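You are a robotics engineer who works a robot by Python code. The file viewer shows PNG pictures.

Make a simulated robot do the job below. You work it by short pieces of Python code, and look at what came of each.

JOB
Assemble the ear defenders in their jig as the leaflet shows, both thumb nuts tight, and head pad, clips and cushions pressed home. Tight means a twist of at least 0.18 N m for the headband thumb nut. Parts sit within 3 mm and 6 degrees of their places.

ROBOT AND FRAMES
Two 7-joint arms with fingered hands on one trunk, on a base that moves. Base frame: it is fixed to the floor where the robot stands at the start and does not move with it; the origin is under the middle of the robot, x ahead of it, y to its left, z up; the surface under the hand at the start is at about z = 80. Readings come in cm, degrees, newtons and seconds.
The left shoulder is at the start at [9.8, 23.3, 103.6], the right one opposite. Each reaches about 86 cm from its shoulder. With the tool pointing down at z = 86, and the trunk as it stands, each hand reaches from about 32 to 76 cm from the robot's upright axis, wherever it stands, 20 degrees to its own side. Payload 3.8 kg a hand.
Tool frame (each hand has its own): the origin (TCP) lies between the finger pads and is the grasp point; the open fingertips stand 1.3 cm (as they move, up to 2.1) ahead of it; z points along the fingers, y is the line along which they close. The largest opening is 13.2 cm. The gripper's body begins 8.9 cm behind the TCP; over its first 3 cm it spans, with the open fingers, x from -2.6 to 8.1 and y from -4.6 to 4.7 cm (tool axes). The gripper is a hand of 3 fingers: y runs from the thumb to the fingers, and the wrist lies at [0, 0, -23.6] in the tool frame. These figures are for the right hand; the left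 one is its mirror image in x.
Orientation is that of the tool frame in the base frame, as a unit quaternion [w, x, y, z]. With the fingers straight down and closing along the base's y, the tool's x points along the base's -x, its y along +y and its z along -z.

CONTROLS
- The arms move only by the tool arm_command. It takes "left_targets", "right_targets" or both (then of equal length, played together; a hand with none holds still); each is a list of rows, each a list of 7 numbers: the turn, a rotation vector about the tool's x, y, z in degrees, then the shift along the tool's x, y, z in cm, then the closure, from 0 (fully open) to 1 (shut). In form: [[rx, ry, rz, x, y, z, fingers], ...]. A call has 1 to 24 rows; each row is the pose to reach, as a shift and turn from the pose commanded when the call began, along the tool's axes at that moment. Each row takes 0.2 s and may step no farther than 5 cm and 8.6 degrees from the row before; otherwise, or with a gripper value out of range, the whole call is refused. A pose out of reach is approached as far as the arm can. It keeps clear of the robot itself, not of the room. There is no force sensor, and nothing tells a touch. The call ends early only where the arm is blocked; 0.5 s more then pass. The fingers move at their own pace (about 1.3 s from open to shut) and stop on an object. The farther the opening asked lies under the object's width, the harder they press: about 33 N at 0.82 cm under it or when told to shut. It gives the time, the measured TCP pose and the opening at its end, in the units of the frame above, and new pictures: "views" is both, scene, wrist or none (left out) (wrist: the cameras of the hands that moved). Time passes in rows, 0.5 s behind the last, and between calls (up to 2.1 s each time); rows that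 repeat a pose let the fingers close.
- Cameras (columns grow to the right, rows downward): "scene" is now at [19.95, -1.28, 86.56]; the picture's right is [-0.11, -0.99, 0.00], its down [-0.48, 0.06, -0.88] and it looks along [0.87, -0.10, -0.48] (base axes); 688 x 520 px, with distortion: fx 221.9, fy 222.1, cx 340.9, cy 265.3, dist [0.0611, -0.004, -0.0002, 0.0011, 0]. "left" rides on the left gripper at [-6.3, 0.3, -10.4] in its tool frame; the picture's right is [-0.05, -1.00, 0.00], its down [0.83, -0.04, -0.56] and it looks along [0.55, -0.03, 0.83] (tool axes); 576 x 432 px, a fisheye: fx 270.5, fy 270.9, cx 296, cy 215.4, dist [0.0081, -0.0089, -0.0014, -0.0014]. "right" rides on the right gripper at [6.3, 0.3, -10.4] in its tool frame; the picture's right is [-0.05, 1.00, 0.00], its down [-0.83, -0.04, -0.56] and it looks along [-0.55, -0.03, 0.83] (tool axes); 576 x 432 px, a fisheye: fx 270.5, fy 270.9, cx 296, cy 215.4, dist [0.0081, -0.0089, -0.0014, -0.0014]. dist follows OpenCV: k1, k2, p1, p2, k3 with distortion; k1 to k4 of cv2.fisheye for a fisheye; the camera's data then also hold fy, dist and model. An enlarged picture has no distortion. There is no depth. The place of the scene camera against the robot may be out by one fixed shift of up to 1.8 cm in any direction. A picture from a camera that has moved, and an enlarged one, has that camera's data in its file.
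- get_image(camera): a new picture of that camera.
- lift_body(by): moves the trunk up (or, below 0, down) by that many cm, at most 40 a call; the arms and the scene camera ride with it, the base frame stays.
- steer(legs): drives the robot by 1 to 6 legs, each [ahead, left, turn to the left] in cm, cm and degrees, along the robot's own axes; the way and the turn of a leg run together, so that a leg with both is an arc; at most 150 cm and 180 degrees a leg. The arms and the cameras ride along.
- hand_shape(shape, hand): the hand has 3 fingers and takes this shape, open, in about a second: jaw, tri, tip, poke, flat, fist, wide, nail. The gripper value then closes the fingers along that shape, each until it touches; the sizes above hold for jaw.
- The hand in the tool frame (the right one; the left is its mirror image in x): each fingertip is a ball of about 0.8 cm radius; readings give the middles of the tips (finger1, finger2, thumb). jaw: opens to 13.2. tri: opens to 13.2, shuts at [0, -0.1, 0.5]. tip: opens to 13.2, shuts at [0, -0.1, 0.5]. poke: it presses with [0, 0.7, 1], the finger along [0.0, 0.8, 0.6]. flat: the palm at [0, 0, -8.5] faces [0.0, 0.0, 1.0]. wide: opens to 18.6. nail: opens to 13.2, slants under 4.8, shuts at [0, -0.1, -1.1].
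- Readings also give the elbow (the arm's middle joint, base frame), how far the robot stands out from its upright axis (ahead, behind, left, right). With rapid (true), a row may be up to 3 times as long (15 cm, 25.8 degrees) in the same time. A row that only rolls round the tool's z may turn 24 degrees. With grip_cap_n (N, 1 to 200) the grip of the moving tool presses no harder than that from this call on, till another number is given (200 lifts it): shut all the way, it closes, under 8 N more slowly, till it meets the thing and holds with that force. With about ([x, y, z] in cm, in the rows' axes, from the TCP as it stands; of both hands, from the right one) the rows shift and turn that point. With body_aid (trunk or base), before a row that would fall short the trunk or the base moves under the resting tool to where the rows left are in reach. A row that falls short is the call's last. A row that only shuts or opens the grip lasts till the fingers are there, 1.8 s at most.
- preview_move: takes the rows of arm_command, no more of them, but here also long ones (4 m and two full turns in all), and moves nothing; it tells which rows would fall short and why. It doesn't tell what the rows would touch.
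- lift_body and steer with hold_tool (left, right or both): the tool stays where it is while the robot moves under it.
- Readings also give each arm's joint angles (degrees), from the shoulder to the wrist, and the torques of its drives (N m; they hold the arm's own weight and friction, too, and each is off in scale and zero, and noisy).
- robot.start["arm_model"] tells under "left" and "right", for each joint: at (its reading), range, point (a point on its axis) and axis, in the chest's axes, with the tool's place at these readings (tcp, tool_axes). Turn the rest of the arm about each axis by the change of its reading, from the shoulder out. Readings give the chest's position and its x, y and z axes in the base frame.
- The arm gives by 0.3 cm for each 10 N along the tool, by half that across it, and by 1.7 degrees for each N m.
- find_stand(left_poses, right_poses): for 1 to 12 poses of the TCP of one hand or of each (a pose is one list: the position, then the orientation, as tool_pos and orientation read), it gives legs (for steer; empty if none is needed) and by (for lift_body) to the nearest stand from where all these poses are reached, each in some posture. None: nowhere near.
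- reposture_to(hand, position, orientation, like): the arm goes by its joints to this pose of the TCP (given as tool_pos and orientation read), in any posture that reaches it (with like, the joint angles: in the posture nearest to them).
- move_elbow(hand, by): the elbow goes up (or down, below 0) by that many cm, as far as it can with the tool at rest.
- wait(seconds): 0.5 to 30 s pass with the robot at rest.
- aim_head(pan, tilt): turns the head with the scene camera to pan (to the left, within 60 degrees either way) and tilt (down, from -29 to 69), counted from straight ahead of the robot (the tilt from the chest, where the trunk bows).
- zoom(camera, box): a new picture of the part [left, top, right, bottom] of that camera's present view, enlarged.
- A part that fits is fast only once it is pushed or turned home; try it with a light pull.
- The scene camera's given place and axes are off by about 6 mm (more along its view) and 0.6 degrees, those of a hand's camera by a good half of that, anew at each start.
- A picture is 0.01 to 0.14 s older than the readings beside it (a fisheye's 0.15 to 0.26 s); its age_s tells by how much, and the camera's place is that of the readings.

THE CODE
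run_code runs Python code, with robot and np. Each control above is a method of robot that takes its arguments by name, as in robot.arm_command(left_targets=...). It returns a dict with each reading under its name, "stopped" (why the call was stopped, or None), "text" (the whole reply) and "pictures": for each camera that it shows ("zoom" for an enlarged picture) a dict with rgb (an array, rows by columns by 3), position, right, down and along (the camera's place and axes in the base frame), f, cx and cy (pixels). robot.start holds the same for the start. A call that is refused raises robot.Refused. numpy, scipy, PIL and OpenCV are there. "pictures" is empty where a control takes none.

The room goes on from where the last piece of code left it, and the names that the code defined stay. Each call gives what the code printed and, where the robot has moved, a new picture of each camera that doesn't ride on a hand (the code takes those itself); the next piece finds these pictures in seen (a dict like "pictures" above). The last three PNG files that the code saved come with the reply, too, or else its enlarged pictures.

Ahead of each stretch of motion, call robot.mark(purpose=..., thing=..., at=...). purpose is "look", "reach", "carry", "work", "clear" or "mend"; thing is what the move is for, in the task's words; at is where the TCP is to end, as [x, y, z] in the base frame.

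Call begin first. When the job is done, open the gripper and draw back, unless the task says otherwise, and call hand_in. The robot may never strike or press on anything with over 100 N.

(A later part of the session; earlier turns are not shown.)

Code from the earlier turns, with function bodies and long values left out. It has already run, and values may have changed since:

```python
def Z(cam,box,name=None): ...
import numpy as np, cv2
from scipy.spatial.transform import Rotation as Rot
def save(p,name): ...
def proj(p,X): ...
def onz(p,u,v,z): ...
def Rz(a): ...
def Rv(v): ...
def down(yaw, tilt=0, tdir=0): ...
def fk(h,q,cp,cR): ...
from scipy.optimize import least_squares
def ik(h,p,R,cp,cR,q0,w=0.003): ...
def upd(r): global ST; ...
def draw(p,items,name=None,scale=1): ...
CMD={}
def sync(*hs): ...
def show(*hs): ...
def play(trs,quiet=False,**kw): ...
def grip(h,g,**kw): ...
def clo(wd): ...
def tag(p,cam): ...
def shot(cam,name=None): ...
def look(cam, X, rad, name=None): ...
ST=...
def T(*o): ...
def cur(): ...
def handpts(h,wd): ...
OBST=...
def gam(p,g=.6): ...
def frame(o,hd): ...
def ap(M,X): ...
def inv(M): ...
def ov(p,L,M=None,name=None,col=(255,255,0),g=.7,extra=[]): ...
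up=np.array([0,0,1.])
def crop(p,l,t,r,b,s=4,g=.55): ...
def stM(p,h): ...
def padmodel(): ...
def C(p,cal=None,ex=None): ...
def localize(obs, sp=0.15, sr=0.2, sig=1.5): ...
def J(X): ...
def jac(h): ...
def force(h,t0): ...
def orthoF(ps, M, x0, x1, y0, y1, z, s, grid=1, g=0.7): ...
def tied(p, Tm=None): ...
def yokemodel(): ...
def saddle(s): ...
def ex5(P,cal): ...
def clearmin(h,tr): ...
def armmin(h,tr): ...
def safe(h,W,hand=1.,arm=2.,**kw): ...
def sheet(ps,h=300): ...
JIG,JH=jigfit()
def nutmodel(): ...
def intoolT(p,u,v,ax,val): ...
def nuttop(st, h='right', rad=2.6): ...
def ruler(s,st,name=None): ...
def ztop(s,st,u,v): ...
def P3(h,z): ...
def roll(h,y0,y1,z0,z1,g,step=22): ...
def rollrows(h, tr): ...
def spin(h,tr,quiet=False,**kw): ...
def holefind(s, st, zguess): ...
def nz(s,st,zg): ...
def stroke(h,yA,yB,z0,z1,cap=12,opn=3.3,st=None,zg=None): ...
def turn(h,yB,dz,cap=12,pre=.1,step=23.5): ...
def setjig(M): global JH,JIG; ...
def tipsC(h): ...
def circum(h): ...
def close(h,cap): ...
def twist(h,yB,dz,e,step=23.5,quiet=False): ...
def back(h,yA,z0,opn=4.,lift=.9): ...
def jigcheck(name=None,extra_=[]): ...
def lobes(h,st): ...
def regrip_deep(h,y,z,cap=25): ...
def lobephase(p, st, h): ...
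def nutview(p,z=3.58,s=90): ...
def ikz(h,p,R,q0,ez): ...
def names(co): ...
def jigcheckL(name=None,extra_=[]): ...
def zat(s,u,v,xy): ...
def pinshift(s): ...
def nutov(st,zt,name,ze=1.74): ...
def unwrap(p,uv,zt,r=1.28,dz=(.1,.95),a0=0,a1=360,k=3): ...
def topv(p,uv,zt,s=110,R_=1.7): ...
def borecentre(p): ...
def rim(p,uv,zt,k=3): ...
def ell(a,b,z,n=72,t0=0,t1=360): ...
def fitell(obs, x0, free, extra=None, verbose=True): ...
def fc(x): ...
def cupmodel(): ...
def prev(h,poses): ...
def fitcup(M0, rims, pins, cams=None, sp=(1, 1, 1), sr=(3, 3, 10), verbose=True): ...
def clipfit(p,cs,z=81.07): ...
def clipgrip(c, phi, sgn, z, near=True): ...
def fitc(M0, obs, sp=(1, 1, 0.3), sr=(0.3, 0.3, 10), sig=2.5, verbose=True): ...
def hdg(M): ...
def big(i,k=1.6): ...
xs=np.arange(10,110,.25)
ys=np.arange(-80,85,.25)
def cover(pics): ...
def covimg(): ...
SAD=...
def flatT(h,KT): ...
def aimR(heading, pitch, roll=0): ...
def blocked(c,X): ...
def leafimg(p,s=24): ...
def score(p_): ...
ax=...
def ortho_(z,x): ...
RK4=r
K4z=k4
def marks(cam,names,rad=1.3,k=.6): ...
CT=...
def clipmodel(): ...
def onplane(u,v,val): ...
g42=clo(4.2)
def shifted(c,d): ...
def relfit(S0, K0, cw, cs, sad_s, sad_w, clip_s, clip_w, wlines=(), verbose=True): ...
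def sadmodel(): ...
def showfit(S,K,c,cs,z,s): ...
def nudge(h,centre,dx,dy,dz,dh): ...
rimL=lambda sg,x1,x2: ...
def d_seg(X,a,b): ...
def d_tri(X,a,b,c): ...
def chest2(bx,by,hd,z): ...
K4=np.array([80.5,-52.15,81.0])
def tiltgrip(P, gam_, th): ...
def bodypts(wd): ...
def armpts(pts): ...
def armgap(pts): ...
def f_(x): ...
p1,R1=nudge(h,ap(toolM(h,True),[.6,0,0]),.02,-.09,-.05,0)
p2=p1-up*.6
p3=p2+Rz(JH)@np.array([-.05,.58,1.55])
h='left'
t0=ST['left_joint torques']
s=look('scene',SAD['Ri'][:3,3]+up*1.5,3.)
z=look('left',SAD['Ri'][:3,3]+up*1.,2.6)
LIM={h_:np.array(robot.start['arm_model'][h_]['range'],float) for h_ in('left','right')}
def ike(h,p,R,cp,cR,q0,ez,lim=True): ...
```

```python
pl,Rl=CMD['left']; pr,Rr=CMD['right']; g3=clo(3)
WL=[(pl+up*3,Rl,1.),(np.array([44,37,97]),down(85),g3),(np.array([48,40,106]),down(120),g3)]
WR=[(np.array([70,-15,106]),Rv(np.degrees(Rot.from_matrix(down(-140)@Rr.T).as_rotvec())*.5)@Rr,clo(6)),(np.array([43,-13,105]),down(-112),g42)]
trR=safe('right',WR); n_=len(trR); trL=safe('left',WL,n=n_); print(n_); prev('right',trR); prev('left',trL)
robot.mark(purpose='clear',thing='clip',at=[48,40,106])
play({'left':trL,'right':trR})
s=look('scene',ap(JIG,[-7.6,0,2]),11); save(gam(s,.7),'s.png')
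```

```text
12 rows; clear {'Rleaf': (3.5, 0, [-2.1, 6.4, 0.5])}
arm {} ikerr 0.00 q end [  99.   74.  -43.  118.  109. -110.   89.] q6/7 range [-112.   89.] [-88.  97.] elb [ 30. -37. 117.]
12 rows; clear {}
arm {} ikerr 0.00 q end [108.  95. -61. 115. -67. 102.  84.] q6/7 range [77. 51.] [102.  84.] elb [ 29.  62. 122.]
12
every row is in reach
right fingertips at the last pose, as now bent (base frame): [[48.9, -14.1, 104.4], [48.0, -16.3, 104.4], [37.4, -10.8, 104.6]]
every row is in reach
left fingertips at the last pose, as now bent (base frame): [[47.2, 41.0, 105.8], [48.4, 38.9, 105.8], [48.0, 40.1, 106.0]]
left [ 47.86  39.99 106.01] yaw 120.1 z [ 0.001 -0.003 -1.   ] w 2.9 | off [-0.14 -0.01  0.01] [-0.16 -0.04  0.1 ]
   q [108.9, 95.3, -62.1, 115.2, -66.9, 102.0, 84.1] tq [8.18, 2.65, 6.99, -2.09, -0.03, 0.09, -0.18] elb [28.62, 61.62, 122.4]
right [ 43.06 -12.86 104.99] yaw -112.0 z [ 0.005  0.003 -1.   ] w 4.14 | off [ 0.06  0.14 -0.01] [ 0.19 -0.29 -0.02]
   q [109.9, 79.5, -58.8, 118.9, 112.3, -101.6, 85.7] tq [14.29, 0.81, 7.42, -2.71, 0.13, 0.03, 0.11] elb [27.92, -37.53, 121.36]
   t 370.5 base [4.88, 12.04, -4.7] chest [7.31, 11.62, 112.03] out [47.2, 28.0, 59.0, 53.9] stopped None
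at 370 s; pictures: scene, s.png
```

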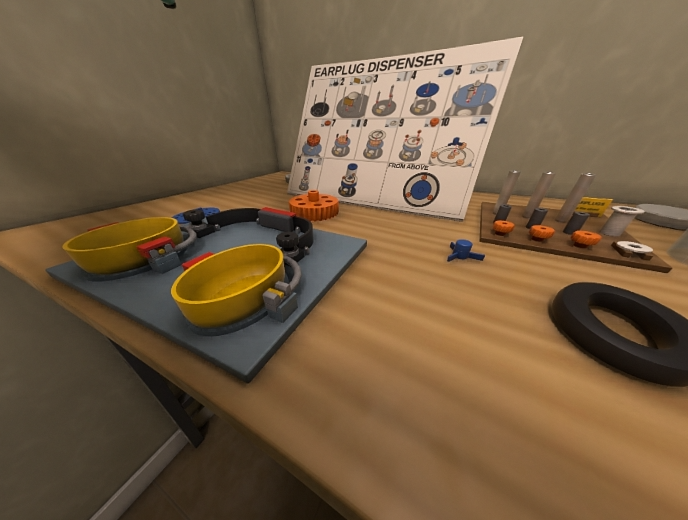

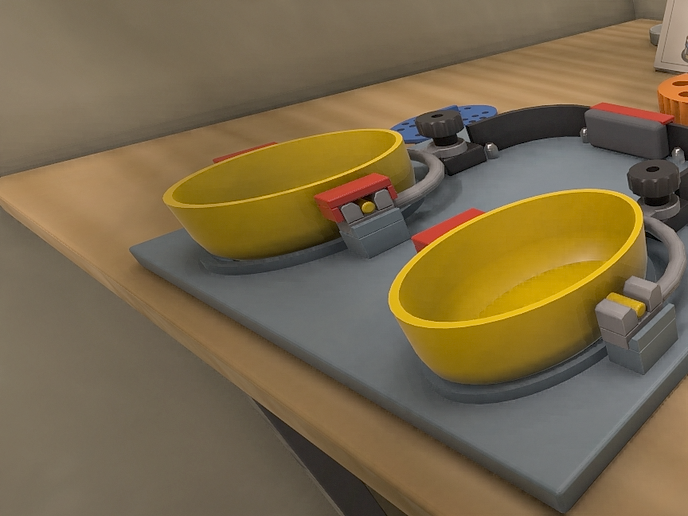

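```python
def sweep(stands,n=12):
    b0=np.array(ST['robot x, y, heading']); cp,cR=cur(); B0=frame([b0[0],b0[1],0],b0[2]); out={}
    body={}
    for h_ in('left','right'):
        P,R,pts=fk(h_,np.array(ST[h_+'_joint angles']),cp,cR); X,rad=armpts(pts); Hh=np.array(ST[h_+'_tool_pos'])+handpts(h_,ST[h_+'_gripper_width'])@R.T
        body[h_]=(ap(inv(B0),np.r_[X,Hh]),np.r_[rad,np.zeros(len(Hh))])
    cam=np.array(shot('scene')['position']); hc=ap(inv(B0),cam); body['head']=(np.array([hc+[-7,-2,3]]),np.array([11.]))
    way=[b0]+[np.array(s_,float) for s_ in stands]
    for a,b in zip(way[:-1],way[1:]):
        for t in np.linspace(0,1,n):
            q=a+(b-a)*t; B=frame([q[0],q[1],0],q[2])
            for k,(X,rad) in body.items():
                Xw=ap(B,X)
                for nm,f in OBST.items():
                    d=float((f(Xw)-rad).min())
                    if d<out.get((k,nm),(99,))[0]: out[(k,nm)]=(round(d,1),q.round(0).tolist())
    print({k:v for k,v in out.items() if v[0]<9})
def legs(stands):
    b=np.array(ST['robot x, y, heading']); out=[]
    for s_ in stands:
        d=(Rz(-b[2])@np.array([s_[0]-b[0],s_[1]-b[1],0]))[:2]; a=np.radians(s_[2]-b[2])
        if abs(a)>1e-4: d=(Rz(-np.degrees(a)/2)[:2,:2]@d)*(a/2)/np.sin(a/2)
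        out.append([float(d[0]),float(d[1]),float(s_[2]-b[2])]); b=np.array(s_,float)
    return out
STK=[(5.2,1,-35),(6.4,-10,-65)]
sweep(STK); print(legs(STK))
```

```text
{('right', 'rods'): (8.7, [5.0, 7.0, -18.0]), ('right', 'rwall'): (3.7, [6.0, -7.0, -57.0]), ('head', 'rods'): (4.0, [6.0, -10.0, -65.0])}
[[4.097295163869148, -10.396118085360206, -30.3], [9.303748535497173, -6.222244849054542, -30.0]]
at 370 s; pictures: none, as the robot has not moved
```

```python
STK=[(5.4,2.5,-35),(6.6,-8,-66)]; sweep(STK)
robot.mark(purpose='reach',thing='clip',at=[80.5,-52.1,81.0])
r_=upd(robot.steer(legs=legs(STK))); print(r_['stopped']); sync('left','right'); show('left','right')
```

```text
{('right', 'rods'): (8.7, [5.0, 9.0, -16.0]), ('right', 'rwall'): (5.9, [6.0, -5.0, -58.0]), ('head', 'rods'): (4.7, [7.0, -8.0, -66.0])}
None
left [ 51.86 -32.58 106.02] yaw 58.7 z [ 0.001 -0.002 -1.   ] w 2.9 | off [0. 0. 0.] [0. 0. 0.]
   q [108.9, 95.3, -62.1, 115.2, -66.9, 101.9, 84.0] tq [7.51, 2.9, 6.94, -2.18, -0.09, 0.02, -0.16] elb [61.65, -5.04, 122.42]
right [  3.16 -53.82 104.97] yaw -173.2 z [ 0.006  0.002 -1.   ] w 4.14 | off [0. 0. 0.] [0. 0. 0.]
   q [109.9, 79.5, -58.7, 118.9, 112.4, -101.6, 85.8] tq [15.21, 0.58, 7.28, -2.58, 0.06, 0.06, 0.13] elb [-25.99, -52.18, 121.54]
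   t 374.2 base [6.31, -7.98, -66.0] chest [7.35, -10.75, 112.04] out [47.2, 28.0, 59.0, 54.0] stopped None
at 374 s; pictures: scene
```

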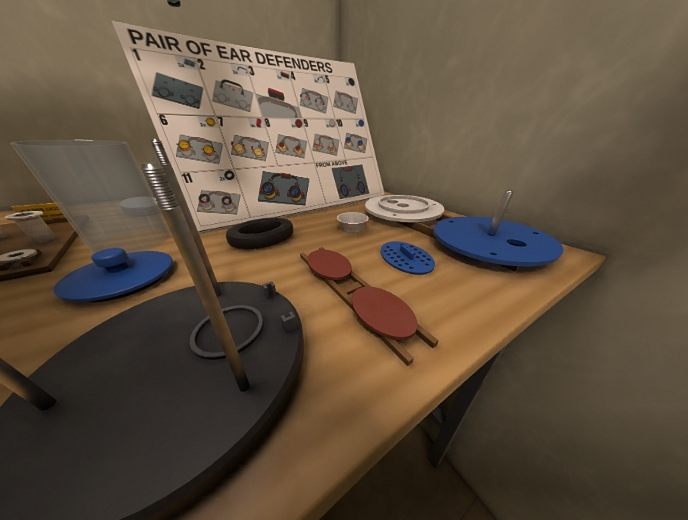

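```python
S9=shot('scene'); print(C(S9)['position'])
DZ9=look('scene',[33,-38.5,81],9); GZ9=look('scene',[33,-49,80.5],6); CZ9=look('scene',[52.5,-37.5,81],7)
za=tag(Z('scene',[235,115,375,170]),'scene'); zb=tag(Z('scene',[185,160,380,222]),'scene'); save(za,'za.png'); save(zb,'zb.png'); save(gam(DZ9,.8),'d.png')
```

```text
[ 17.51652007 -24.13141864  95.92742724]
at 374 s; pictures: za.png, zb.png, d.png
```

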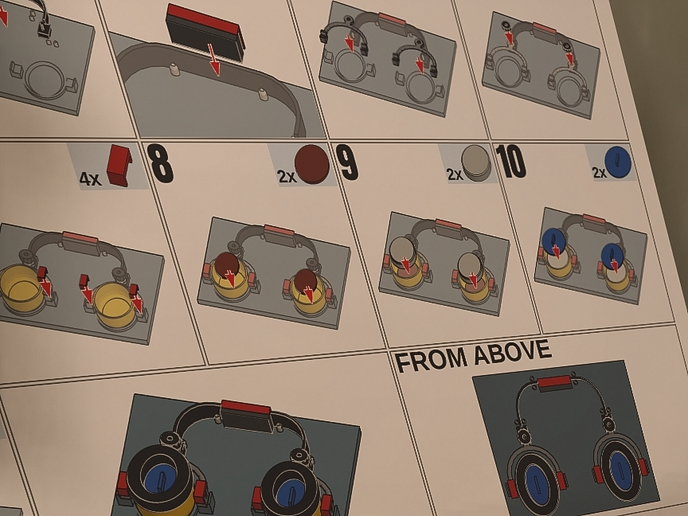

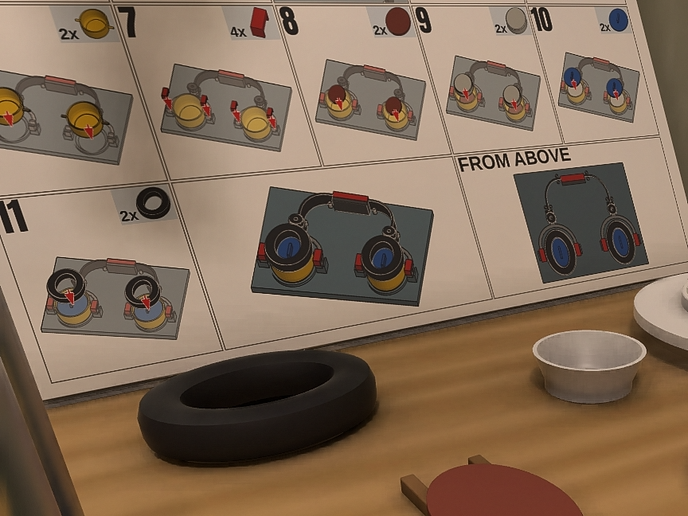

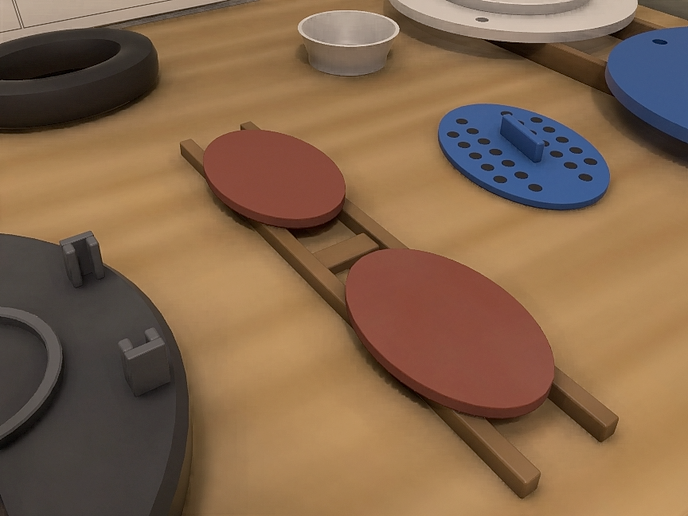

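```python
bx,by,hd=ST['robot x, y, heading']; cp,cR=chest2(bx,by,hd,105.5)
p4,R4=tiltgrip(K4,-95,61)
q4,e_,pts=ike('left',p4,R4,cp,cR,np.array([90,87,-90,60,10,37,155.]),106); print(q4.round(0),pts[3].round(1),armgap(pts))
def handgap(p,R,wd):
    X=p+bodypts(wd)@R.T; return {k:round(float(f(X).min()),1) for k,f in OBST.items() if f(X).min()<4}
WAY=[(p4,4.2),(p4+np.array([.15,1.2,2.5]),4.2),(p4+np.array([.7,6.5,9]),3),(p4+np.array([1.5,16,14]),3),(p4+np.array([-2,28,18]),3),(p4+np.array([-10,36,22]),3)]
q=q4.copy()
for (a,wa),(b,wb) in zip(WAY[:-1],WAY[1:]):
    for t in (.25,.5,.75,1):
        p=a+(b-a)*t; q,e_,pts=ik('left',p,R4,cp,cR,q)
        if t in(.5,1): print(p.round(1),q.round(0),'elb',pts[3].round(0),{k:v for k,v in armgap(pts).items() if v<5},handgap(p,R4,wa+(wb-wa)*t))
qS=q.copy()
cp0,cR0=cur(); q0=np.array(ST['left_joint angles'])
for t in np.linspace(0,1,9):
    P,R,pts=fk('left',q0+(qS-q0)*t,cp0,cR0); print(P.round(0),R[:,2].round(1),'elb',pts[3].round(0),{k:v for k,v in armgap(pts).items() if v<8},handgap(P,R,3))
```

```text
[ 94.  84. -99.  56.  16.  38. 154.] [ 63.5 -11.9 106. ] {'Rleaf': 2.5, 'strut1': 7.5, 'back': 4.1, 'tube': 2.6, 'spacers': 11.5, 'rods': 7.7, 'Lleaf': 19.5}
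[ 80.4 -51.4  83. ] [  96.   87. -100.   58.   15.   38.  156.] elb [ 64. -11. 107.] {'Rleaf': 3.0, 'back': 4.1, 'tube': 3.7} {'back': 1.1, 'strut1': 1.4}
[ 80.5 -50.8  84.2] [  97.   89. -101.   60.   14.   38.  157.] elb [ 64. -10. 108.] {'Rleaf': 3.1, 'back': 4.1, 'tube': 4.6} {'back': 1.1, 'strut1': 1.6}
[ 80.8 -48.2  87.5] [ 101.   95. -102.   65.   10.   38.  161.] elb [ 64.  -7. 110.] {'Rleaf': 4.4, 'back': 4.2} {'back': 1.3, 'strut1': 2.1}
[ 81.  -45.5  90.7] [ 105.  101. -103.   69.    4.   40.  165.] elb [ 63.  -5. 112.] {'back': 4.3} {'back': 1.5, 'Rleaf': 3.5, 'strut1': 1.9}
[ 81.4 -40.8  93.2] [ 106.  108. -102.   73.    0.   43.  167.] elb [ 62.  -1. 113.] {'back': 4.5} {'back': 1.7, 'Rleaf': 2.1, 'strut1': 3.2}
[ 81.8 -36.   95.7] [ 107.  115. -101.   75.   -3.   48.  169.] elb [ 61.   3. 114.] {'back': 4.7} {'back': 2.0, 'Rleaf': 2.0}
[ 80.1 -30.   97.7] [106. 126. -99.  82.  -5.  51. 170.] elb [ 58.   8. 115.] {} {}
[ 78.3 -24.   99.7] [105. 135. -98.  87.  -6.  56. 169.] elb [ 55.  12. 116.] {} {}
[ 74.3 -20.  101.7] [104. 146. -95.  96.  -7.  57. 171.] elb [ 51.  16. 117.] {} {}
[ 70.3 -16.  103.7] [ 61. 147. -90.  94.  32.  73. 139.] elb [ 50.   9. 127.] {} {}
[ 52. -33. 106.] [-0. -0. -1.] elb [ 62.  -5. 122.] {} {}
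[ 51. -29. 103.] [-0.3  0.1 -1. ] elb [ 62.  -2. 122.] {} {}
[ 51. -26. 103.] [-0.5  0.1 -0.9] elb [ 61.   2. 122.] {} {}
[ 51. -24. 103.] [-0.7 -0.  -0.7] elb [ 60.   5. 123.] {} {}
[ 52. -23. 104.] [-0.8 -0.2 -0.6] elb [ 58.   8. 124.] {} {}
[ 56. -22. 105.] [-0.8 -0.4 -0.5] elb [ 56.  10. 126.] {} {}
[ 60. -21. 107.] [-0.6 -0.6 -0.4] elb [ 54.  12. 128.] {} {}
[ 66. -19. 110.] [-0.4 -0.8 -0.4] elb [ 51.  13. 130.] {} {}
[ 72. -15. 113.] [-0.1 -0.9 -0.4] elb [ 48.  13. 133.] {} {}
at 374 s; pictures: none, as the robot has not moved
```

```python
import inspect
s=shot('scene'); l=shot('left')
save(s,'a.png') if False else None
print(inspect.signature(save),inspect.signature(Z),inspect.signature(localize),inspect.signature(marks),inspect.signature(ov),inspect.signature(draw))
from PIL import Image
Image.fromarray(s['rgb']).resize((1376,1040)).save('s.png'); Image.fromarray(l['rgb']).resize((1152,864)).save('l.png')
Image.fromarray(K4z['rgb']).save('k4.png')
print(ST['text'])
```

```text
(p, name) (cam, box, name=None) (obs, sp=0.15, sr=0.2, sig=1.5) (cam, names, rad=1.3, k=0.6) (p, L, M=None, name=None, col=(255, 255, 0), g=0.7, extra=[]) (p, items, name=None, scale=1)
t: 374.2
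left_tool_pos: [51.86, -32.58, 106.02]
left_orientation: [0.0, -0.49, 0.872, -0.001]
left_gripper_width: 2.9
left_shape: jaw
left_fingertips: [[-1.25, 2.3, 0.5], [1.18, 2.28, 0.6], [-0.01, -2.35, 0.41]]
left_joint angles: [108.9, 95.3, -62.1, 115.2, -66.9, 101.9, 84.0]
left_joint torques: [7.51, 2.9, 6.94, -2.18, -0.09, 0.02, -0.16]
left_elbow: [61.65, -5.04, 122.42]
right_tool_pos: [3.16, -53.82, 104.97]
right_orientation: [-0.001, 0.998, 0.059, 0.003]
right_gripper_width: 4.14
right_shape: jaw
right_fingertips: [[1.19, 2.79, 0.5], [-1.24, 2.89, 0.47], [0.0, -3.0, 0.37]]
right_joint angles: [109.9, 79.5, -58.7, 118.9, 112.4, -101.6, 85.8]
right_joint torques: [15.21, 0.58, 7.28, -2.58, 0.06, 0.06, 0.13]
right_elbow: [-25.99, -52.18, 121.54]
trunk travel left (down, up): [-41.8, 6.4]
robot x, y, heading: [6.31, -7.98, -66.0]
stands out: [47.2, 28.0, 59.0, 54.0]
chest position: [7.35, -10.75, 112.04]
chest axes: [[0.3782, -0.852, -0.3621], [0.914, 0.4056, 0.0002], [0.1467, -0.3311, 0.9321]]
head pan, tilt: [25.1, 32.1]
at 374 s; pictures: s.png, l.png, k4.png
```

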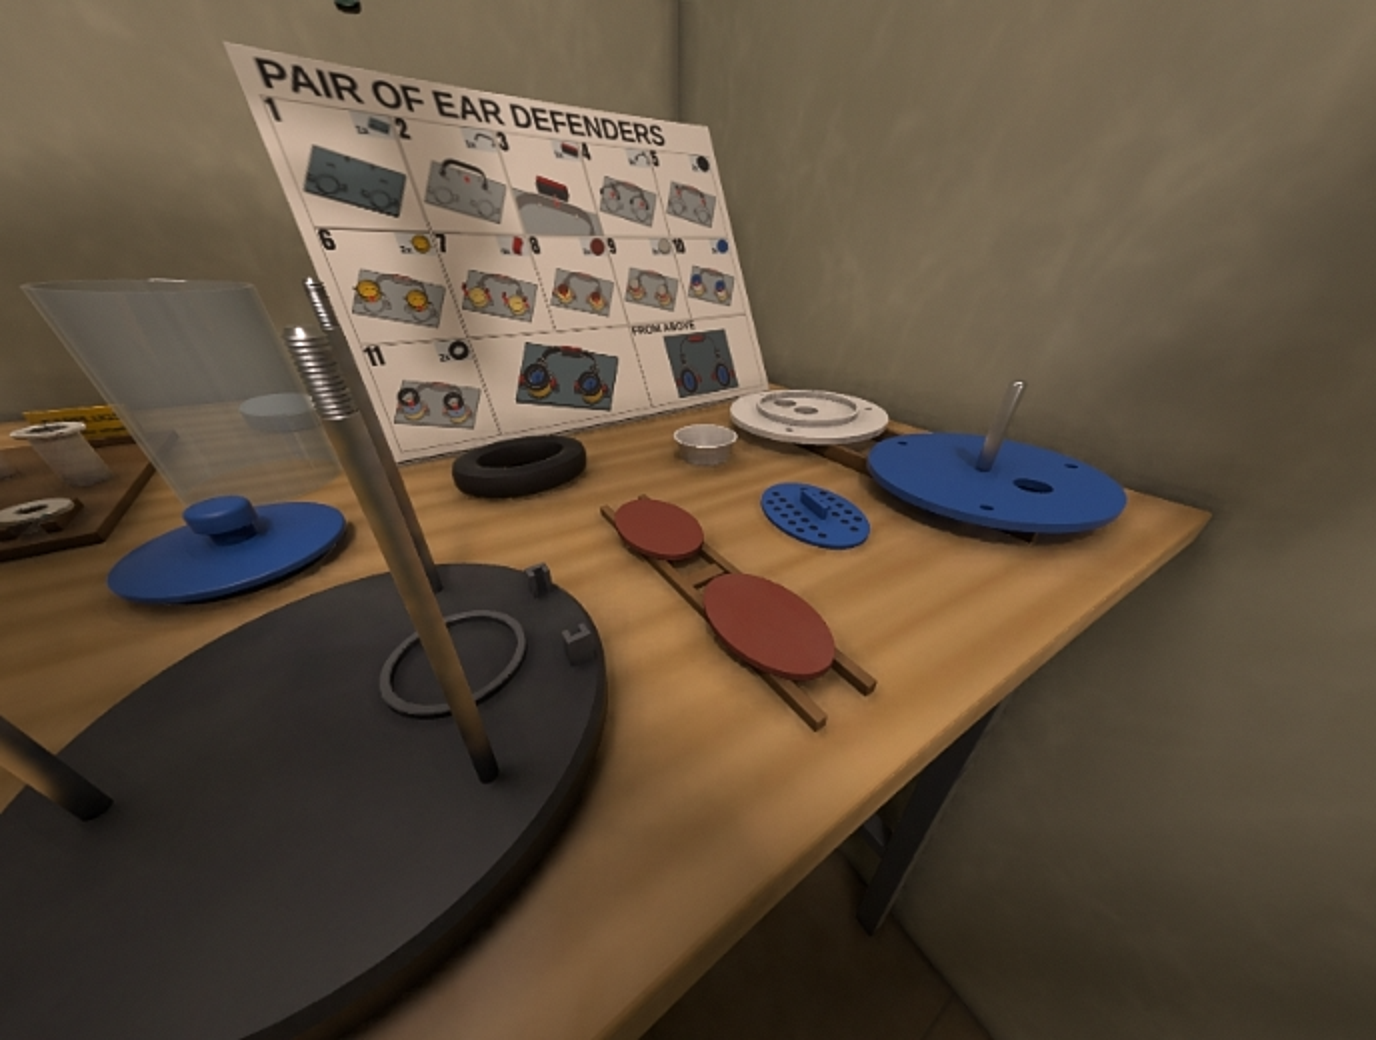

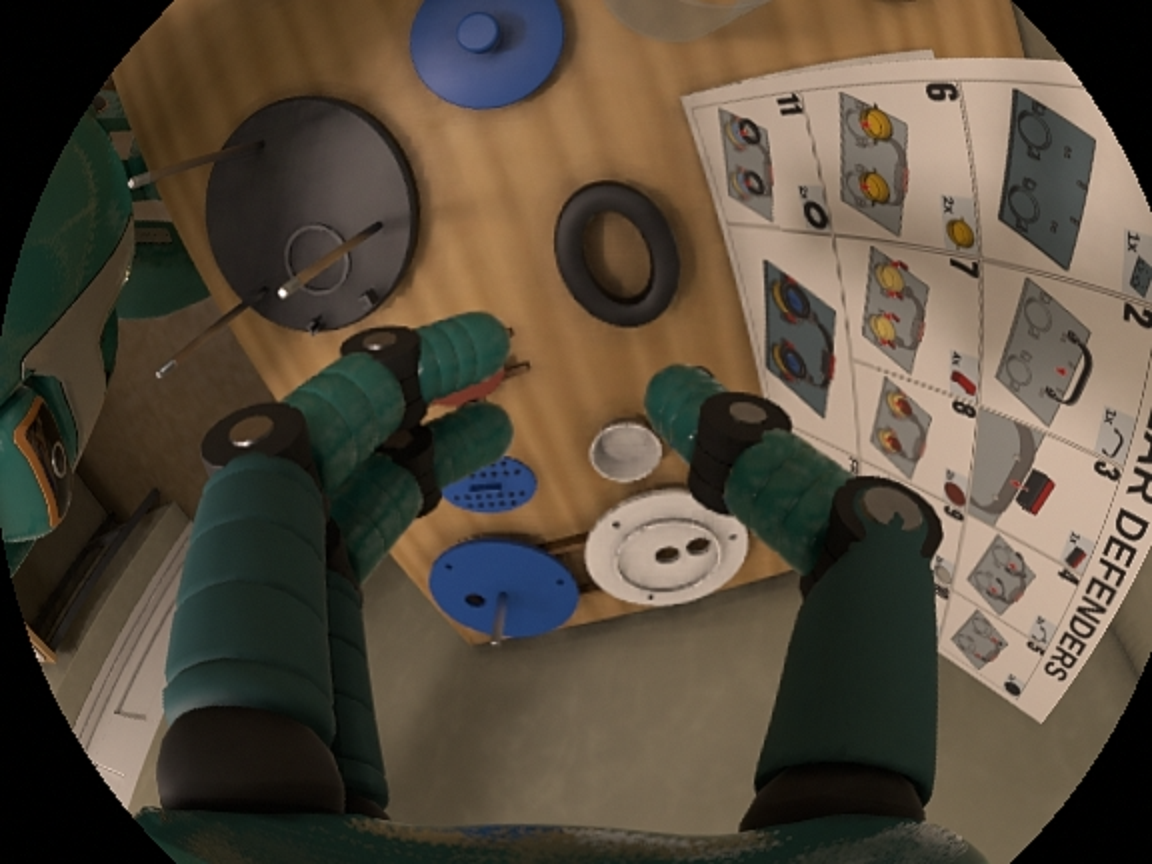

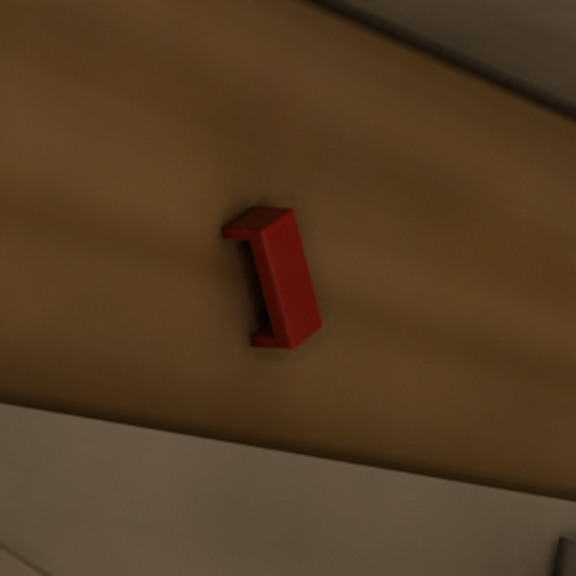

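```python
Image.fromarray(RK4['rgb']).resize((1152,864)).save('k4.png'); print(RK4['position'],RK4['along'],RK4.get('cam'))
import matplotlib
matplotlib.use('Agg')
import matplotlib.pyplot as plt
fig,ax=plt.subplots(1,3,figsize=(18,7))
xs,ys=np.meshgrid(np.arange(30,105,.5),np.arange(-70,0,.5))
for a,z in zip(ax,(81,92,103)):
    X=np.c_[xs.ravel(),ys.ravel(),np.full(xs.size,z)]
    for k,f in OBST.items():
        d=f(X).reshape(xs.shape); a.contourf(xs,ys,d,[-100,.4],colors=['gray'])
    a.plot(*K4[:2],'r*'); a.set_aspect('equal'); a.grid(); a.set_title(str(z))
fig.savefig('m.png',dpi=80)
print(LIM['left'])
```

```text
[ 81.27 -15.6  110.33] [-0.098  -0.7898 -0.6055] right
Traceback (most recent call last):
  File "code260", line 2, in <module>
    import matplotlib
ModuleNotFoundError: No module named 'matplotlib'
at 374 s; pictures: k4.png
```

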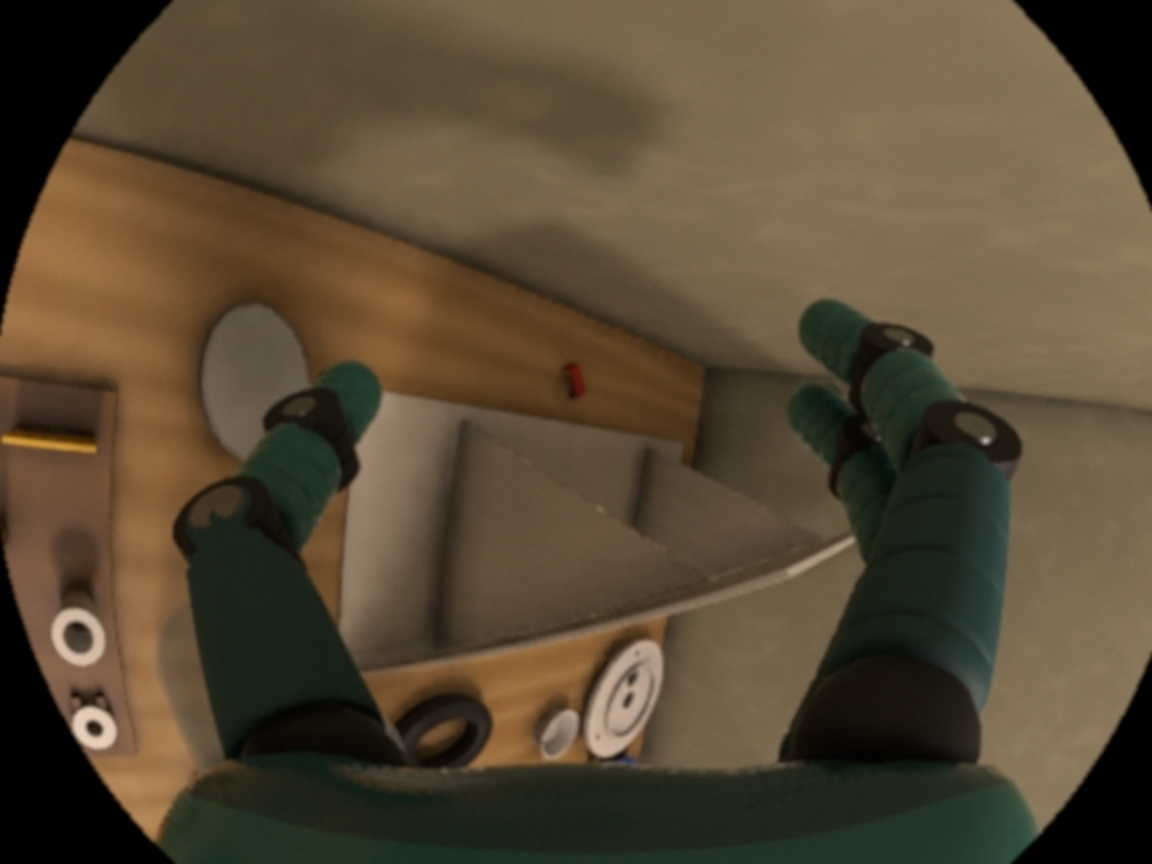

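```python
from PIL import ImageDraw
def slices(zs,extra=None,name='m.png'):
    xs,ys=np.meshgrid(np.arange(30,105,.2),np.arange(5,-70,-.2)); ims=[]
    for z in zs:
        X=np.c_[xs.ravel(),ys.ravel(),np.full(xs.size,z)]; m=np.zeros(xs.shape,bool)
        for k,f in OBST.items(): m|=(f(X).reshape(xs.shape)<.3)
        im=Image.fromarray(np.where(m,90,255).astype('uint8')).convert('RGB'); d=ImageDraw.Draw(im)
        for v in range(30,105,10): d.line([((v-30)*5,0),((v-30)*5,375)],fill=(200,200,255)); d.text(((v-30)*5+2,0),str(v),fill=0)
        for v in range(0,-70,-10): d.line([(0,(5-v)*5),(375,(5-v)*5)],fill=(200,200,255)); d.text((0,(5-v)*5),str(v),fill=0)
        d.ellipse([(K4[0]-30)*5-3,(5-K4[1])*5-3,(K4[0]-30)*5+3,(5-K4[1])*5+3],fill=(255,0,0)); d.text((300,360),'z=%g'%z,fill=(255,0,0))
        if extra is not None:
            for P,r in zip(*extra):
                rr=r*r-(P[2]-z)**2
                if rr>0: rr=np.sqrt(rr)*5; cx,cy=(P[0]-30)*5,(5-P[1])*5; d.ellipse([cx-rr,cy-rr,cx+rr,cy+rr],outline=(0,140,0))
        ims.append(np.array(im))
    Image.fromarray(np.hstack(ims)).save(name)
cp2,cR2=chest2(6.31,-7.98,-66,105.5)
P,R,pts=fk('left',q4,cp2,cR2); print(P,np.array(pts).round(1)); X,rad=armpts(pts); H=p4+bodypts(4.2)@R4.T
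slices((82,89,96,104),(np.r_[X,H],np.r_[rad,np.full(len(H),1.)]))
print(LIM['left']); print(armgap(pts),handgap(p4,R4,4.2)); print(cp2,cR2,cur())
```

```text
[ 80.34289247 -52.04819686  81.70806309] [[ 24.6  -6.9 104.5]
 [ 31.5  -6.9 105.4]
 [ 41.1  -7.7 106.1]
 [ 63.5 -11.9 106. ]
 [ 71.1 -17.4 102.7]
 [ 82.1 -31.5  93.2]
 [ 81.7 -36.3  90.5]]
[[ -66.  170.]
 [ -23.  147.]
 [-147.  147.]
 [   2.  144.]
 [-164.  164.]
 [-115.  115.]
 [-172.  172.]]
{'Rleaf': 2.5, 'strut1': 7.5, 'back': 4.1, 'tube': 2.6, 'spacers': 11.5, 'rods': 7.7, 'Lleaf': 19.5} {'back': 1.1, 'strut1': 1.2}
[  8.04573207 -12.37023674 105.5       ] [[ 0.35631198  0.91354546  0.1961542 ]
 [-0.80028981  0.40673664 -0.44056954]
 [-0.48226341  0.          0.87602626]] (array([  7.35, -10.75, 112.04]), array([[ 3.782e-01,  9.140e-01,  1.467e-01],
       [-8.520e-01,  4.056e-01, -3.311e-01],
       [-3.621e-01,  2.000e-04,  9.321e-01]]))
at 374 s; pictures: m.png
```

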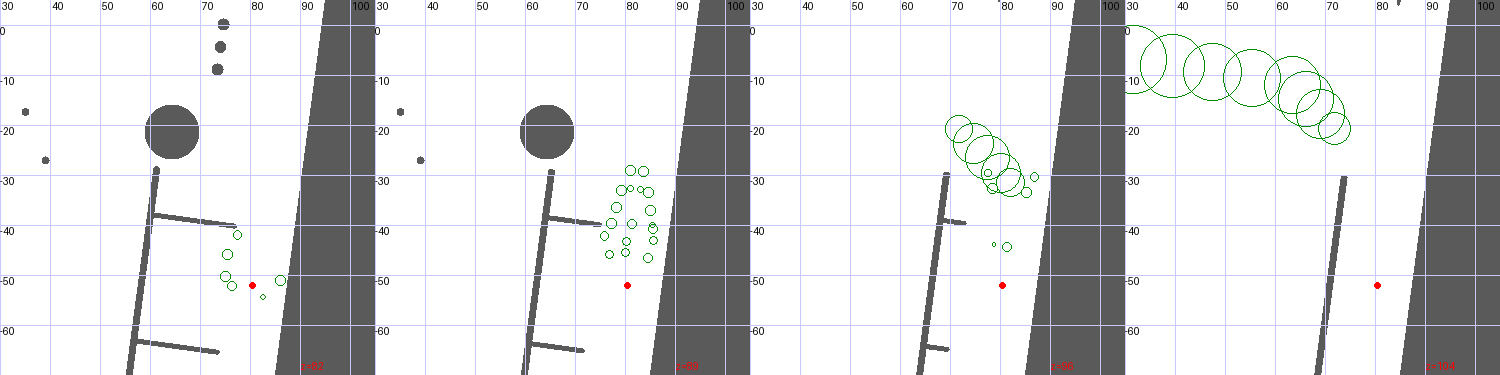

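```python
cp,cR=cur(); q0=np.array(ST['left_joint angles'])
def allgap(q,cp,cR,wd=3):
    P,R,pts=fk('left',q,cp,cR); X,rad=armpts(pts); H=P+bodypts(wd)@R.T
    return P,pts[3],{k:round(float(min((f(X)-rad).min(),f(H).min())),1) for k,f in OBST.items() if min((f(X)-rad).min(),f(H).min())<9}
for ps,ez in [((79,-25,105),116),((79,-25,105),120),((79,-25,105),124),((80,-28,104),118),((80,-28,104),122)]:
    q,e,pts=ike('left',np.array(ps,float),R4,cp,cR,np.array([105,135,-98,87,-6,56,169.]),ez)
    print(ps,ez,q.round(0),round(e,2),pts[3].round(1))
    if ez in(120,122):
        for t in np.linspace(0,1,9): 
            P,E,g=allgap(q0+(q-q0)*t,cp,cR); print('    ',P.round(0),E.round(0),g)
```

```text
(79, -25, 105) 116 [ 112.  129. -109.   83.  -12.   55.  172.] 0.12 [ 56.5  12.5 120.8]
(79, -25, 105) 120 [ 111.  129. -108.   83.  -11.   54.  172.] 0.03 [ 56.5  12.4 121. ]
     [ 52. -33. 106.] [ 62.  -5. 122.] {}
     [ 52. -32. 105.] [ 62.  -3. 122.] {}
     [ 53. -32. 105.] [ 61.  -1. 122.] {}
     [ 55. -33. 105.] [ 61.   1. 122.] {}
     [ 58. -33. 105.] [ 60.   4. 122.] {'Rleaf': 8.7}
     [ 62. -33. 105.] [ 60.   6. 122.] {'Rleaf': 7.5}
     [ 67. -31. 105.] [ 59.   8. 122.] {'Rleaf': 3.4, 'strut1': 7.3}
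     [ 73. -29. 105.] [ 58.  10. 121.] {'back': 8.8, 'Rleaf': 0.4}
     [ 79. -25. 105.] [ 56.  12. 121.] {'back': 6.3, 'Rleaf': 4.8}
(79, -25, 105) 124 [ 88. 127. -95.  84.   3.  54. 163.] 0.0 [ 56.3  11.  124. ]
(80, -28, 104) 118 [ 117.  124. -113.   80.  -11.   52.  172.] 0.06 [ 58.1  10.1 120.4]
(80, -28, 104) 122 [ 101.  123. -103.   81.   -3.   52.  168.] 0.0 [ 58.    9.5 122. ]
     [ 52. -33. 106.] [ 62.  -5. 122.] {}
     [ 52. -32. 105.] [ 62.  -3. 122.] {}
     [ 52. -33. 104.] [ 62.  -2. 122.] {}
     [ 54. -33. 104.] [ 61.   0. 122.] {}
     [ 57. -34. 104.] [ 61.   2. 122.] {'Rleaf': 8.3}
     [ 61. -35. 104.] [ 60.   4. 122.] {'Rleaf': 6.4}
     [ 66. -34. 104.] [ 60.   6. 122.] {'Rleaf': 2.9, 'strut1': 5.1}
     [ 73. -32. 104.] [ 59.   8. 122.] {'back': 7.8, 'Rleaf': 0.1, 'strut1': 7.0}
     [ 80. -28. 104.] [ 58.   9. 122.] {'back': 4.9, 'Rleaf': 3.2}
at 374 s; pictures: none, as the robot has not moved
```

```python
print('low trunk, along the way')
for d,wd in [((0,0,0),4.2),((.15,1.2,2.5),4.2),((.4,3.5,6),3.5),((.7,6.5,9),3),((1.1,11,12),3),((1.5,16,14),3),((0,22,16),3),((-2,28,18),3)]:
    p=p4+np.array(d); print(p.round(1))
    for ez in np.arange(103,122,2.):
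        q,e,pts=ike('left',p,R4,cp2,cR2,q4,ez)
        if e<.05 and abs(pts[3][2]-ez)<.3:
            P,E,g=allgap(q,cp2,cR2,wd); print('     ',ez,q.round(0),E.round(0),{k:v for k,v in g.items() if v<5})
print('staging')
for ps in [(72,-18,107),(74,-20,107),(70,-20,108),(76,-21,108)]:
    q,e,pts=ike('left',np.array(ps,float),R4,cp,cR,np.array([105,135,-98,87,-6,56,169.]),125)
    gs=[allgap(q0+(q-q0)*t,cp,cR)[2] for t in np.linspace(0,1,17)]
    print(ps,q.round(0),round(e,2),pts[3].round(1),{k:min(g.get(k,99) for g in gs) for k in OBST if min(g.get(k,99) for g in gs)<9})
```

```text
low trunk, along the way
[ 80.3 -52.   81.7]
      103.0 [ 78.  84. -70.  56.  -8.  37. 168.] [ 64. -10. 103.] {'back': 1.1, 'Rleaf': 3.4, 'tube': 1.2, 'strut1': 1.2}
      105.0 [ 88.  85. -89.  56.   8.  37. 159.] [ 64. -11. 105.] {'back': 1.1, 'Rleaf': 2.9, 'tube': 2.1, 'strut1': 1.2}
      107.0 [ 100.   84. -111.   56.   25.   39.  150.] [ 63. -13. 107.] {'back': 1.1, 'Rleaf': 2.1, 'tube': 3.1, 'strut1': 1.2}
      109.0 [ 112.   80. -135.   55.   45.   43.  140.] [ 63. -15. 109.] {'back': 1.1, 'Rleaf': 0.9, 'tube': 3.9, 'strut1': 1.2}
[ 80.5 -50.8  84.2]
      105.0 [ 79.  88. -72.  59.  -7.  37. 169.] [ 64.  -9. 105.] {'back': 1.1, 'Rleaf': 3.6, 'tube': 3.4, 'strut1': 1.6}
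      107.0 [ 92.  89. -92.  60.   7.  37. 161.] [ 64. -10. 107.] {'back': 1.1, 'Rleaf': 3.3, 'tube': 4.4, 'strut1': 1.6}
      109.0 [ 105.   88. -114.   59.   23.   39.  152.] [ 63. -11. 109.] {'back': 1.1, 'Rleaf': 2.8, 'strut1': 1.6}
      111.0 [ 118.   83. -138.   59.   42.   43.  142.] [ 63. -14. 111.] {'back': 1.1, 'Rleaf': 2.0, 'strut1': 1.6}
[ 80.7 -48.5  87.7]
      109.0 [ 92.  95. -89.  65.   2.  38. 166.] [ 64.  -7. 109.] {'back': 1.3, 'Rleaf': 4.3, 'strut1': 2.5}
      111.0 [ 110.   94. -114.   64.   16.   39.  157.] [ 63.  -8. 111.] {'back': 1.3, 'Rleaf': 3.9, 'strut1': 2.5}
      113.0 [ 125.   90. -138.   64.   31.   41.  148.] [ 63. -10. 113.] {'back': 1.3, 'Rleaf': 3.3, 'strut1': 2.5}
[ 81.  -45.5  90.7]
      111.0 [ 95. 101. -91.  69.   0.  40. 168.] [ 63.  -4. 111.] {'back': 1.5, 'Rleaf': 3.5, 'strut1': 1.9}
      113.0 [ 121.   99. -123.   68.   12.   41.  160.] [ 63.  -5. 113.] {'back': 1.5, 'Rleaf': 3.5, 'strut1': 1.9}
      115.0 [ 137.   96. -147.   67.   25.   42.  152.] [ 63.  -7. 115.] {'back': 1.5, 'Rleaf': 3.5, 'strut1': 1.9}
[ 81.4 -41.   93.7]
      113.0 [102. 108. -97.  73.  -1.  44. 169.] [ 62.  -1. 113.] {'back': 1.7, 'Rleaf': 2.1, 'strut1': 3.3}
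[ 81.8 -36.   95.7]
      113.0 [ 130.  116. -120.   74.   -9.   48.  172.] [ 61.   3. 113.] {'back': 2.0, 'Rleaf': 2.0}
      115.0 [ 75. 115. -74.  75.   5.  48. 165.] [ 61.   2. 115.] {'back': 2.0, 'Rleaf': 2.0}
      117.0 [ 31. 119. -39.  73.  20.  50. 157.] [ 60.   1. 117.] {'back': 2.0, 'Rleaf': 2.0}
      119.0 [ 11. 124. -29.  72.  35.  53. 149.] [ 60.  -2. 119.] {'back': 2.0, 'Rleaf': 2.0}
      121.0 [ -7. 134. -29.  70.  57.  62. 140.] [ 59.  -6. 121.] {'back': 2.0, 'Rleaf': 2.0}
[ 80.3 -30.   97.7]
      115.0 [ 108.  125. -100.   81.   -6.   51.  170.] [ 59.   8. 115.] {'back': 4.3, 'Rleaf': 4.7}
      117.0 [ 89. 125. -88.  81.   5.  51. 164.] [ 58.   7. 117.] {'back': 4.3, 'Rleaf': 4.7}
      119.0 [ 69. 126. -76.  81.  17.  53. 157.] [ 58.   5. 119.] {'back': 4.3, 'Rleaf': 4.7}
      121.0 [ 48. 128. -64.  81.  29.  55. 149.] [ 58.   3. 121.] {'back': 4.3, 'Rleaf': 4.7}
[ 78.3 -24.   99.7]
      115.0 [ 110.  136. -100.   87.  -10.   56.  172.] [ 55.  13. 115.] {}
      117.0 [101. 135. -96.  87.  -2.  56. 167.] [ 55.  12. 117.] {}
      119.0 [ 89. 135. -91.  87.   7.  56. 161.] [ 55.  11. 119.] {}
      121.0 [ 76. 135. -86.  87.  17.  57. 154.] [ 55.   9. 121.] {}
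staging
(72, -18, 107) [ 94. 146. -97. 101.  -3.  54. 166.] 0.0 [ 49.2  18.3 125. ] {'Rleaf': 7.1, 'tube': 8.9}
(74, -20, 107) [ 92. 141. -96.  96.  -2.  54. 166.] 0.0 [ 51.3  16.4 125. ] {'Rleaf': 5.0}
(70, -20, 108) [ 95. 147. -94. 106.  -6.  50. 171.] 0.0 [ 48.6  18.7 125. ] {'Rleaf': 7.4}
(76, -21, 108) [ 91. 137. -94.  91.  -2.  56. 167.] 0.0 [ 52.8  15.  125. ] {'Rleaf': 3.7}
at 374 s; pictures: none, as the robot has not moved
```

```python
robot.mark(purpose='reach',thing='clip',at=[80.3,-52.0,81.7])
qq=Rot.from_matrix(R4).as_quat(); 
r=upd(robot.reposture_to(hand='left',position=[74.,-20.,107.],orientation=[float(qq[3]),*map(float,qq[:3])],like=[92.,141.,-96.,96.,-2.,54.,166.])); sync('left')
print(r['stopped'],ST['left_tool_pos'],ST['left_joint angles'],ST['left_elbow'],ST['chest position'])
cp,cR=cur(); print(allgap(np.array(ST['left_joint angles']),cp,cR))
l=shot('left'); Image.fromarray(l['rgb']).resize((1152,864)).save('l.png')
```

```text
None [74.14, -20.03, 107.0] [91.3, 140.6, -95.4, 96.5, -0.9, 53.9, 165.6] [51.62, 16.28, 125.07] [7.35, -10.57, 111.92]
(array([ 73.94761168, -19.94568104, 106.97311796]), array([ 51.29020336,  16.44057776, 125.17182723]), {'Rleaf': 8.3})
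at 377 s; pictures: scene, l.png
```

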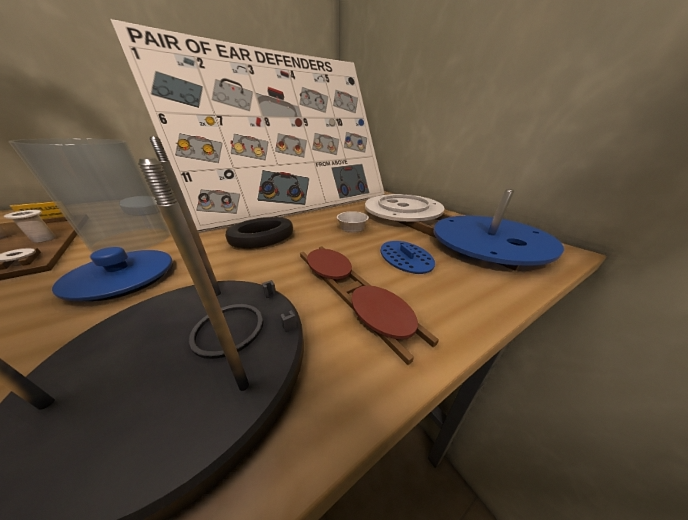

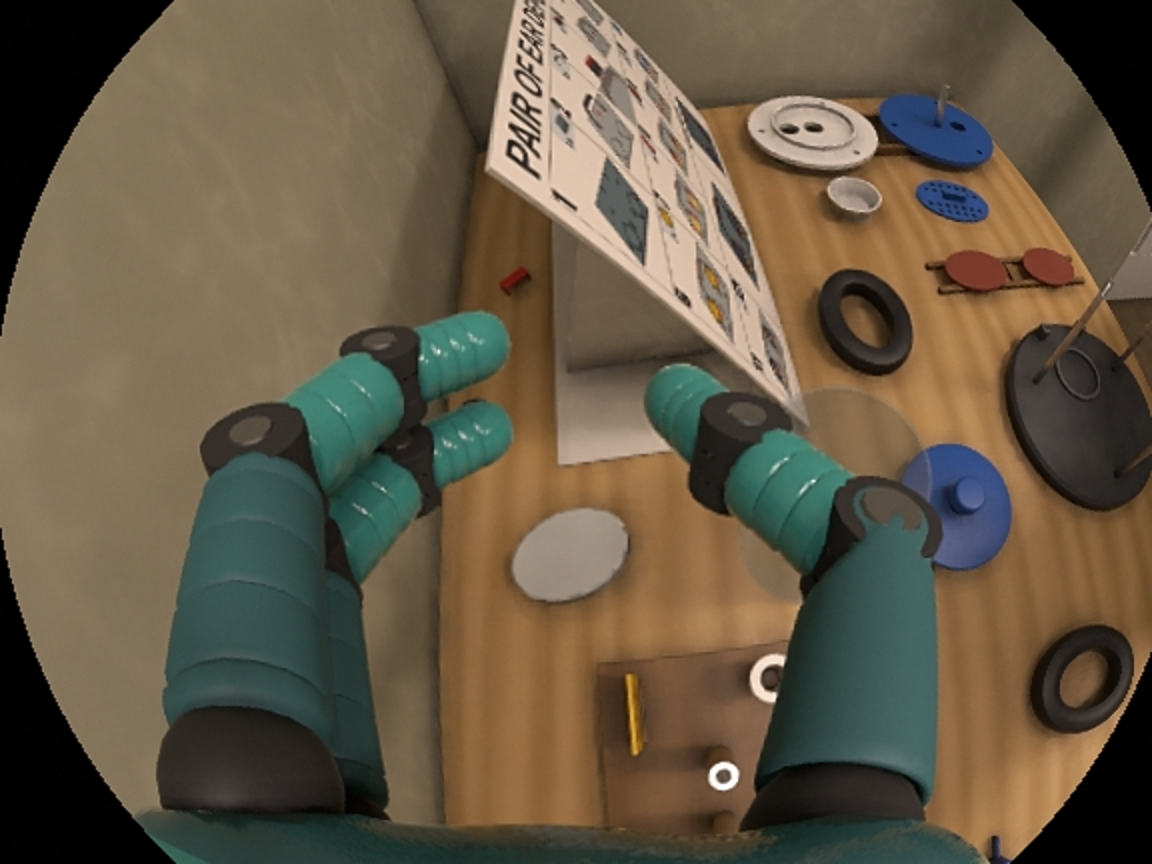

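```python
LA=tied(l); LAz=tied(look('left',np.array([80.5,-52.1,80.5]),5,'z1.png'))
print(proj(LA,np.array([80.5,-52.15,80.5]))*2)
print('wall foot',[onz(LA,np.array(u)/2,80).round(1) for u in[(477,155),(462,260),(443,520),(442,700)]])
print('base',[onz(LA,np.array(u)/2,80.2).round(1) for u in[(559,463),(553,230),(568,372),(670,452)]])
print('corner',proj(LA,np.array([75.5,-31.3,106.6]))*2)
print('foam',onz(LA,np.array([570,554])/2,81))
r=upd(robot.lift_body(by=-6.5)); sync('left','right')
print(r['stopped'],ST['left_tool_pos'],ST['left_joint angles'],ST['left_elbow'],ST['chest position'],ST['chest axes'],ST['right_elbow'],ST['right_tool_pos'])
cp,cR=cur(); print(allgap(np.array(ST['left_joint angles']),cp,cR))
l=shot('left'); Image.fromarray(l['rgb']).resize((1152,864)).save('l.png')
```

```text
[515.19540633 276.45831077]
Traceback (most recent call last):
  File "code265", line 3, in <module>
    print('wall foot',[onz(LA,np.array(u)/2,80).round(1) for u in[(477,155),(462,260),(443,520),(442,700)]])
                       ~~~^^^^^^^^^^^^^^^^^^^^^
TypeError: onz() missing 1 required positional argument: 'z'
at 377 s; pictures: z1.png
```

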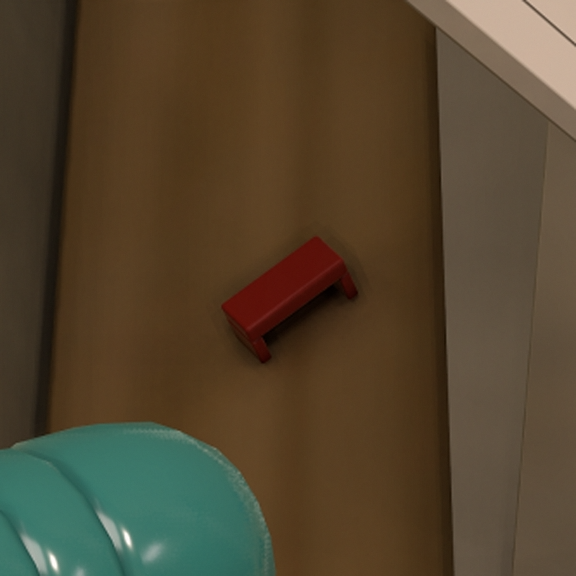

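```python
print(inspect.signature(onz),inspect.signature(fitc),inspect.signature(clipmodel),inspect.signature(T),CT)
print('wall foot',[onz(LA,u[0]/2,u[1]/2,80).round(1) for u in[(477,155),(462,260),(443,520),(442,700)]])
print('wall foot z',[onz(LAz,*u,80).round(2) for u in[(79,0),(62,210),(48,430)]])
print('base',[onz(LA,u[0]/2,u[1]/2,80.2).round(1) for u in[(559,463),(553,230),(568,372),(670,452)]])
print('base z',[onz(LAz,*u,80.2).round(2) for u in[(436,30),(453,570)]])
print('corner',proj(LA,np.array([75.5,-31.3,106.6]))*2)
print('foam',onz(LA,570/2,554/2,81))
top=np.array([onz(LAz,*u,81.1) for u in[(221,305),(318,235),(344,259),(246,333)]]); print(top.round(2),top.mean(0))
d=(top[0]+top[3])-(top[1]+top[2]); print(np.degrees(np.arctan2(d[1],d[0])),np.linalg.norm(d)/2)
```

```text
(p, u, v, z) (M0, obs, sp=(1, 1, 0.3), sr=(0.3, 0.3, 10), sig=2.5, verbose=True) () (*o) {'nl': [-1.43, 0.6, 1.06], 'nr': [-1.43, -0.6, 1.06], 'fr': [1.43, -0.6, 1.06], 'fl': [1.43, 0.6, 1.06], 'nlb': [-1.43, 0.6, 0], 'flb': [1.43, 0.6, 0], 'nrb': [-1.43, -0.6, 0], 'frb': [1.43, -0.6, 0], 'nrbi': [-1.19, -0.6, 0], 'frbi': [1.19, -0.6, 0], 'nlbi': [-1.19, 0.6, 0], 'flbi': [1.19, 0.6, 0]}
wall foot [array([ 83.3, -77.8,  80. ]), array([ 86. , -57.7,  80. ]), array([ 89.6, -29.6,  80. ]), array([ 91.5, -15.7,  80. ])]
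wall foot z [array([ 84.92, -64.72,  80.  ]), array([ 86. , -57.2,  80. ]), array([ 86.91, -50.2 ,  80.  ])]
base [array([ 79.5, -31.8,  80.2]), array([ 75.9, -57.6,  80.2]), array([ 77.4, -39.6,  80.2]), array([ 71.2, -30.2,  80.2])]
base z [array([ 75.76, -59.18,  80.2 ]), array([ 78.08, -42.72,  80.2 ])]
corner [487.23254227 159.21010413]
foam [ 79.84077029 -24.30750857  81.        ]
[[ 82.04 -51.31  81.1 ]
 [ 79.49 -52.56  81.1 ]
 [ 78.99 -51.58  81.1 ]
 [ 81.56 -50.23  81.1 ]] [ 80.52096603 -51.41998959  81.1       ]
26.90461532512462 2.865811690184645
at 377 s; pictures: none, as the robot has not moved
```

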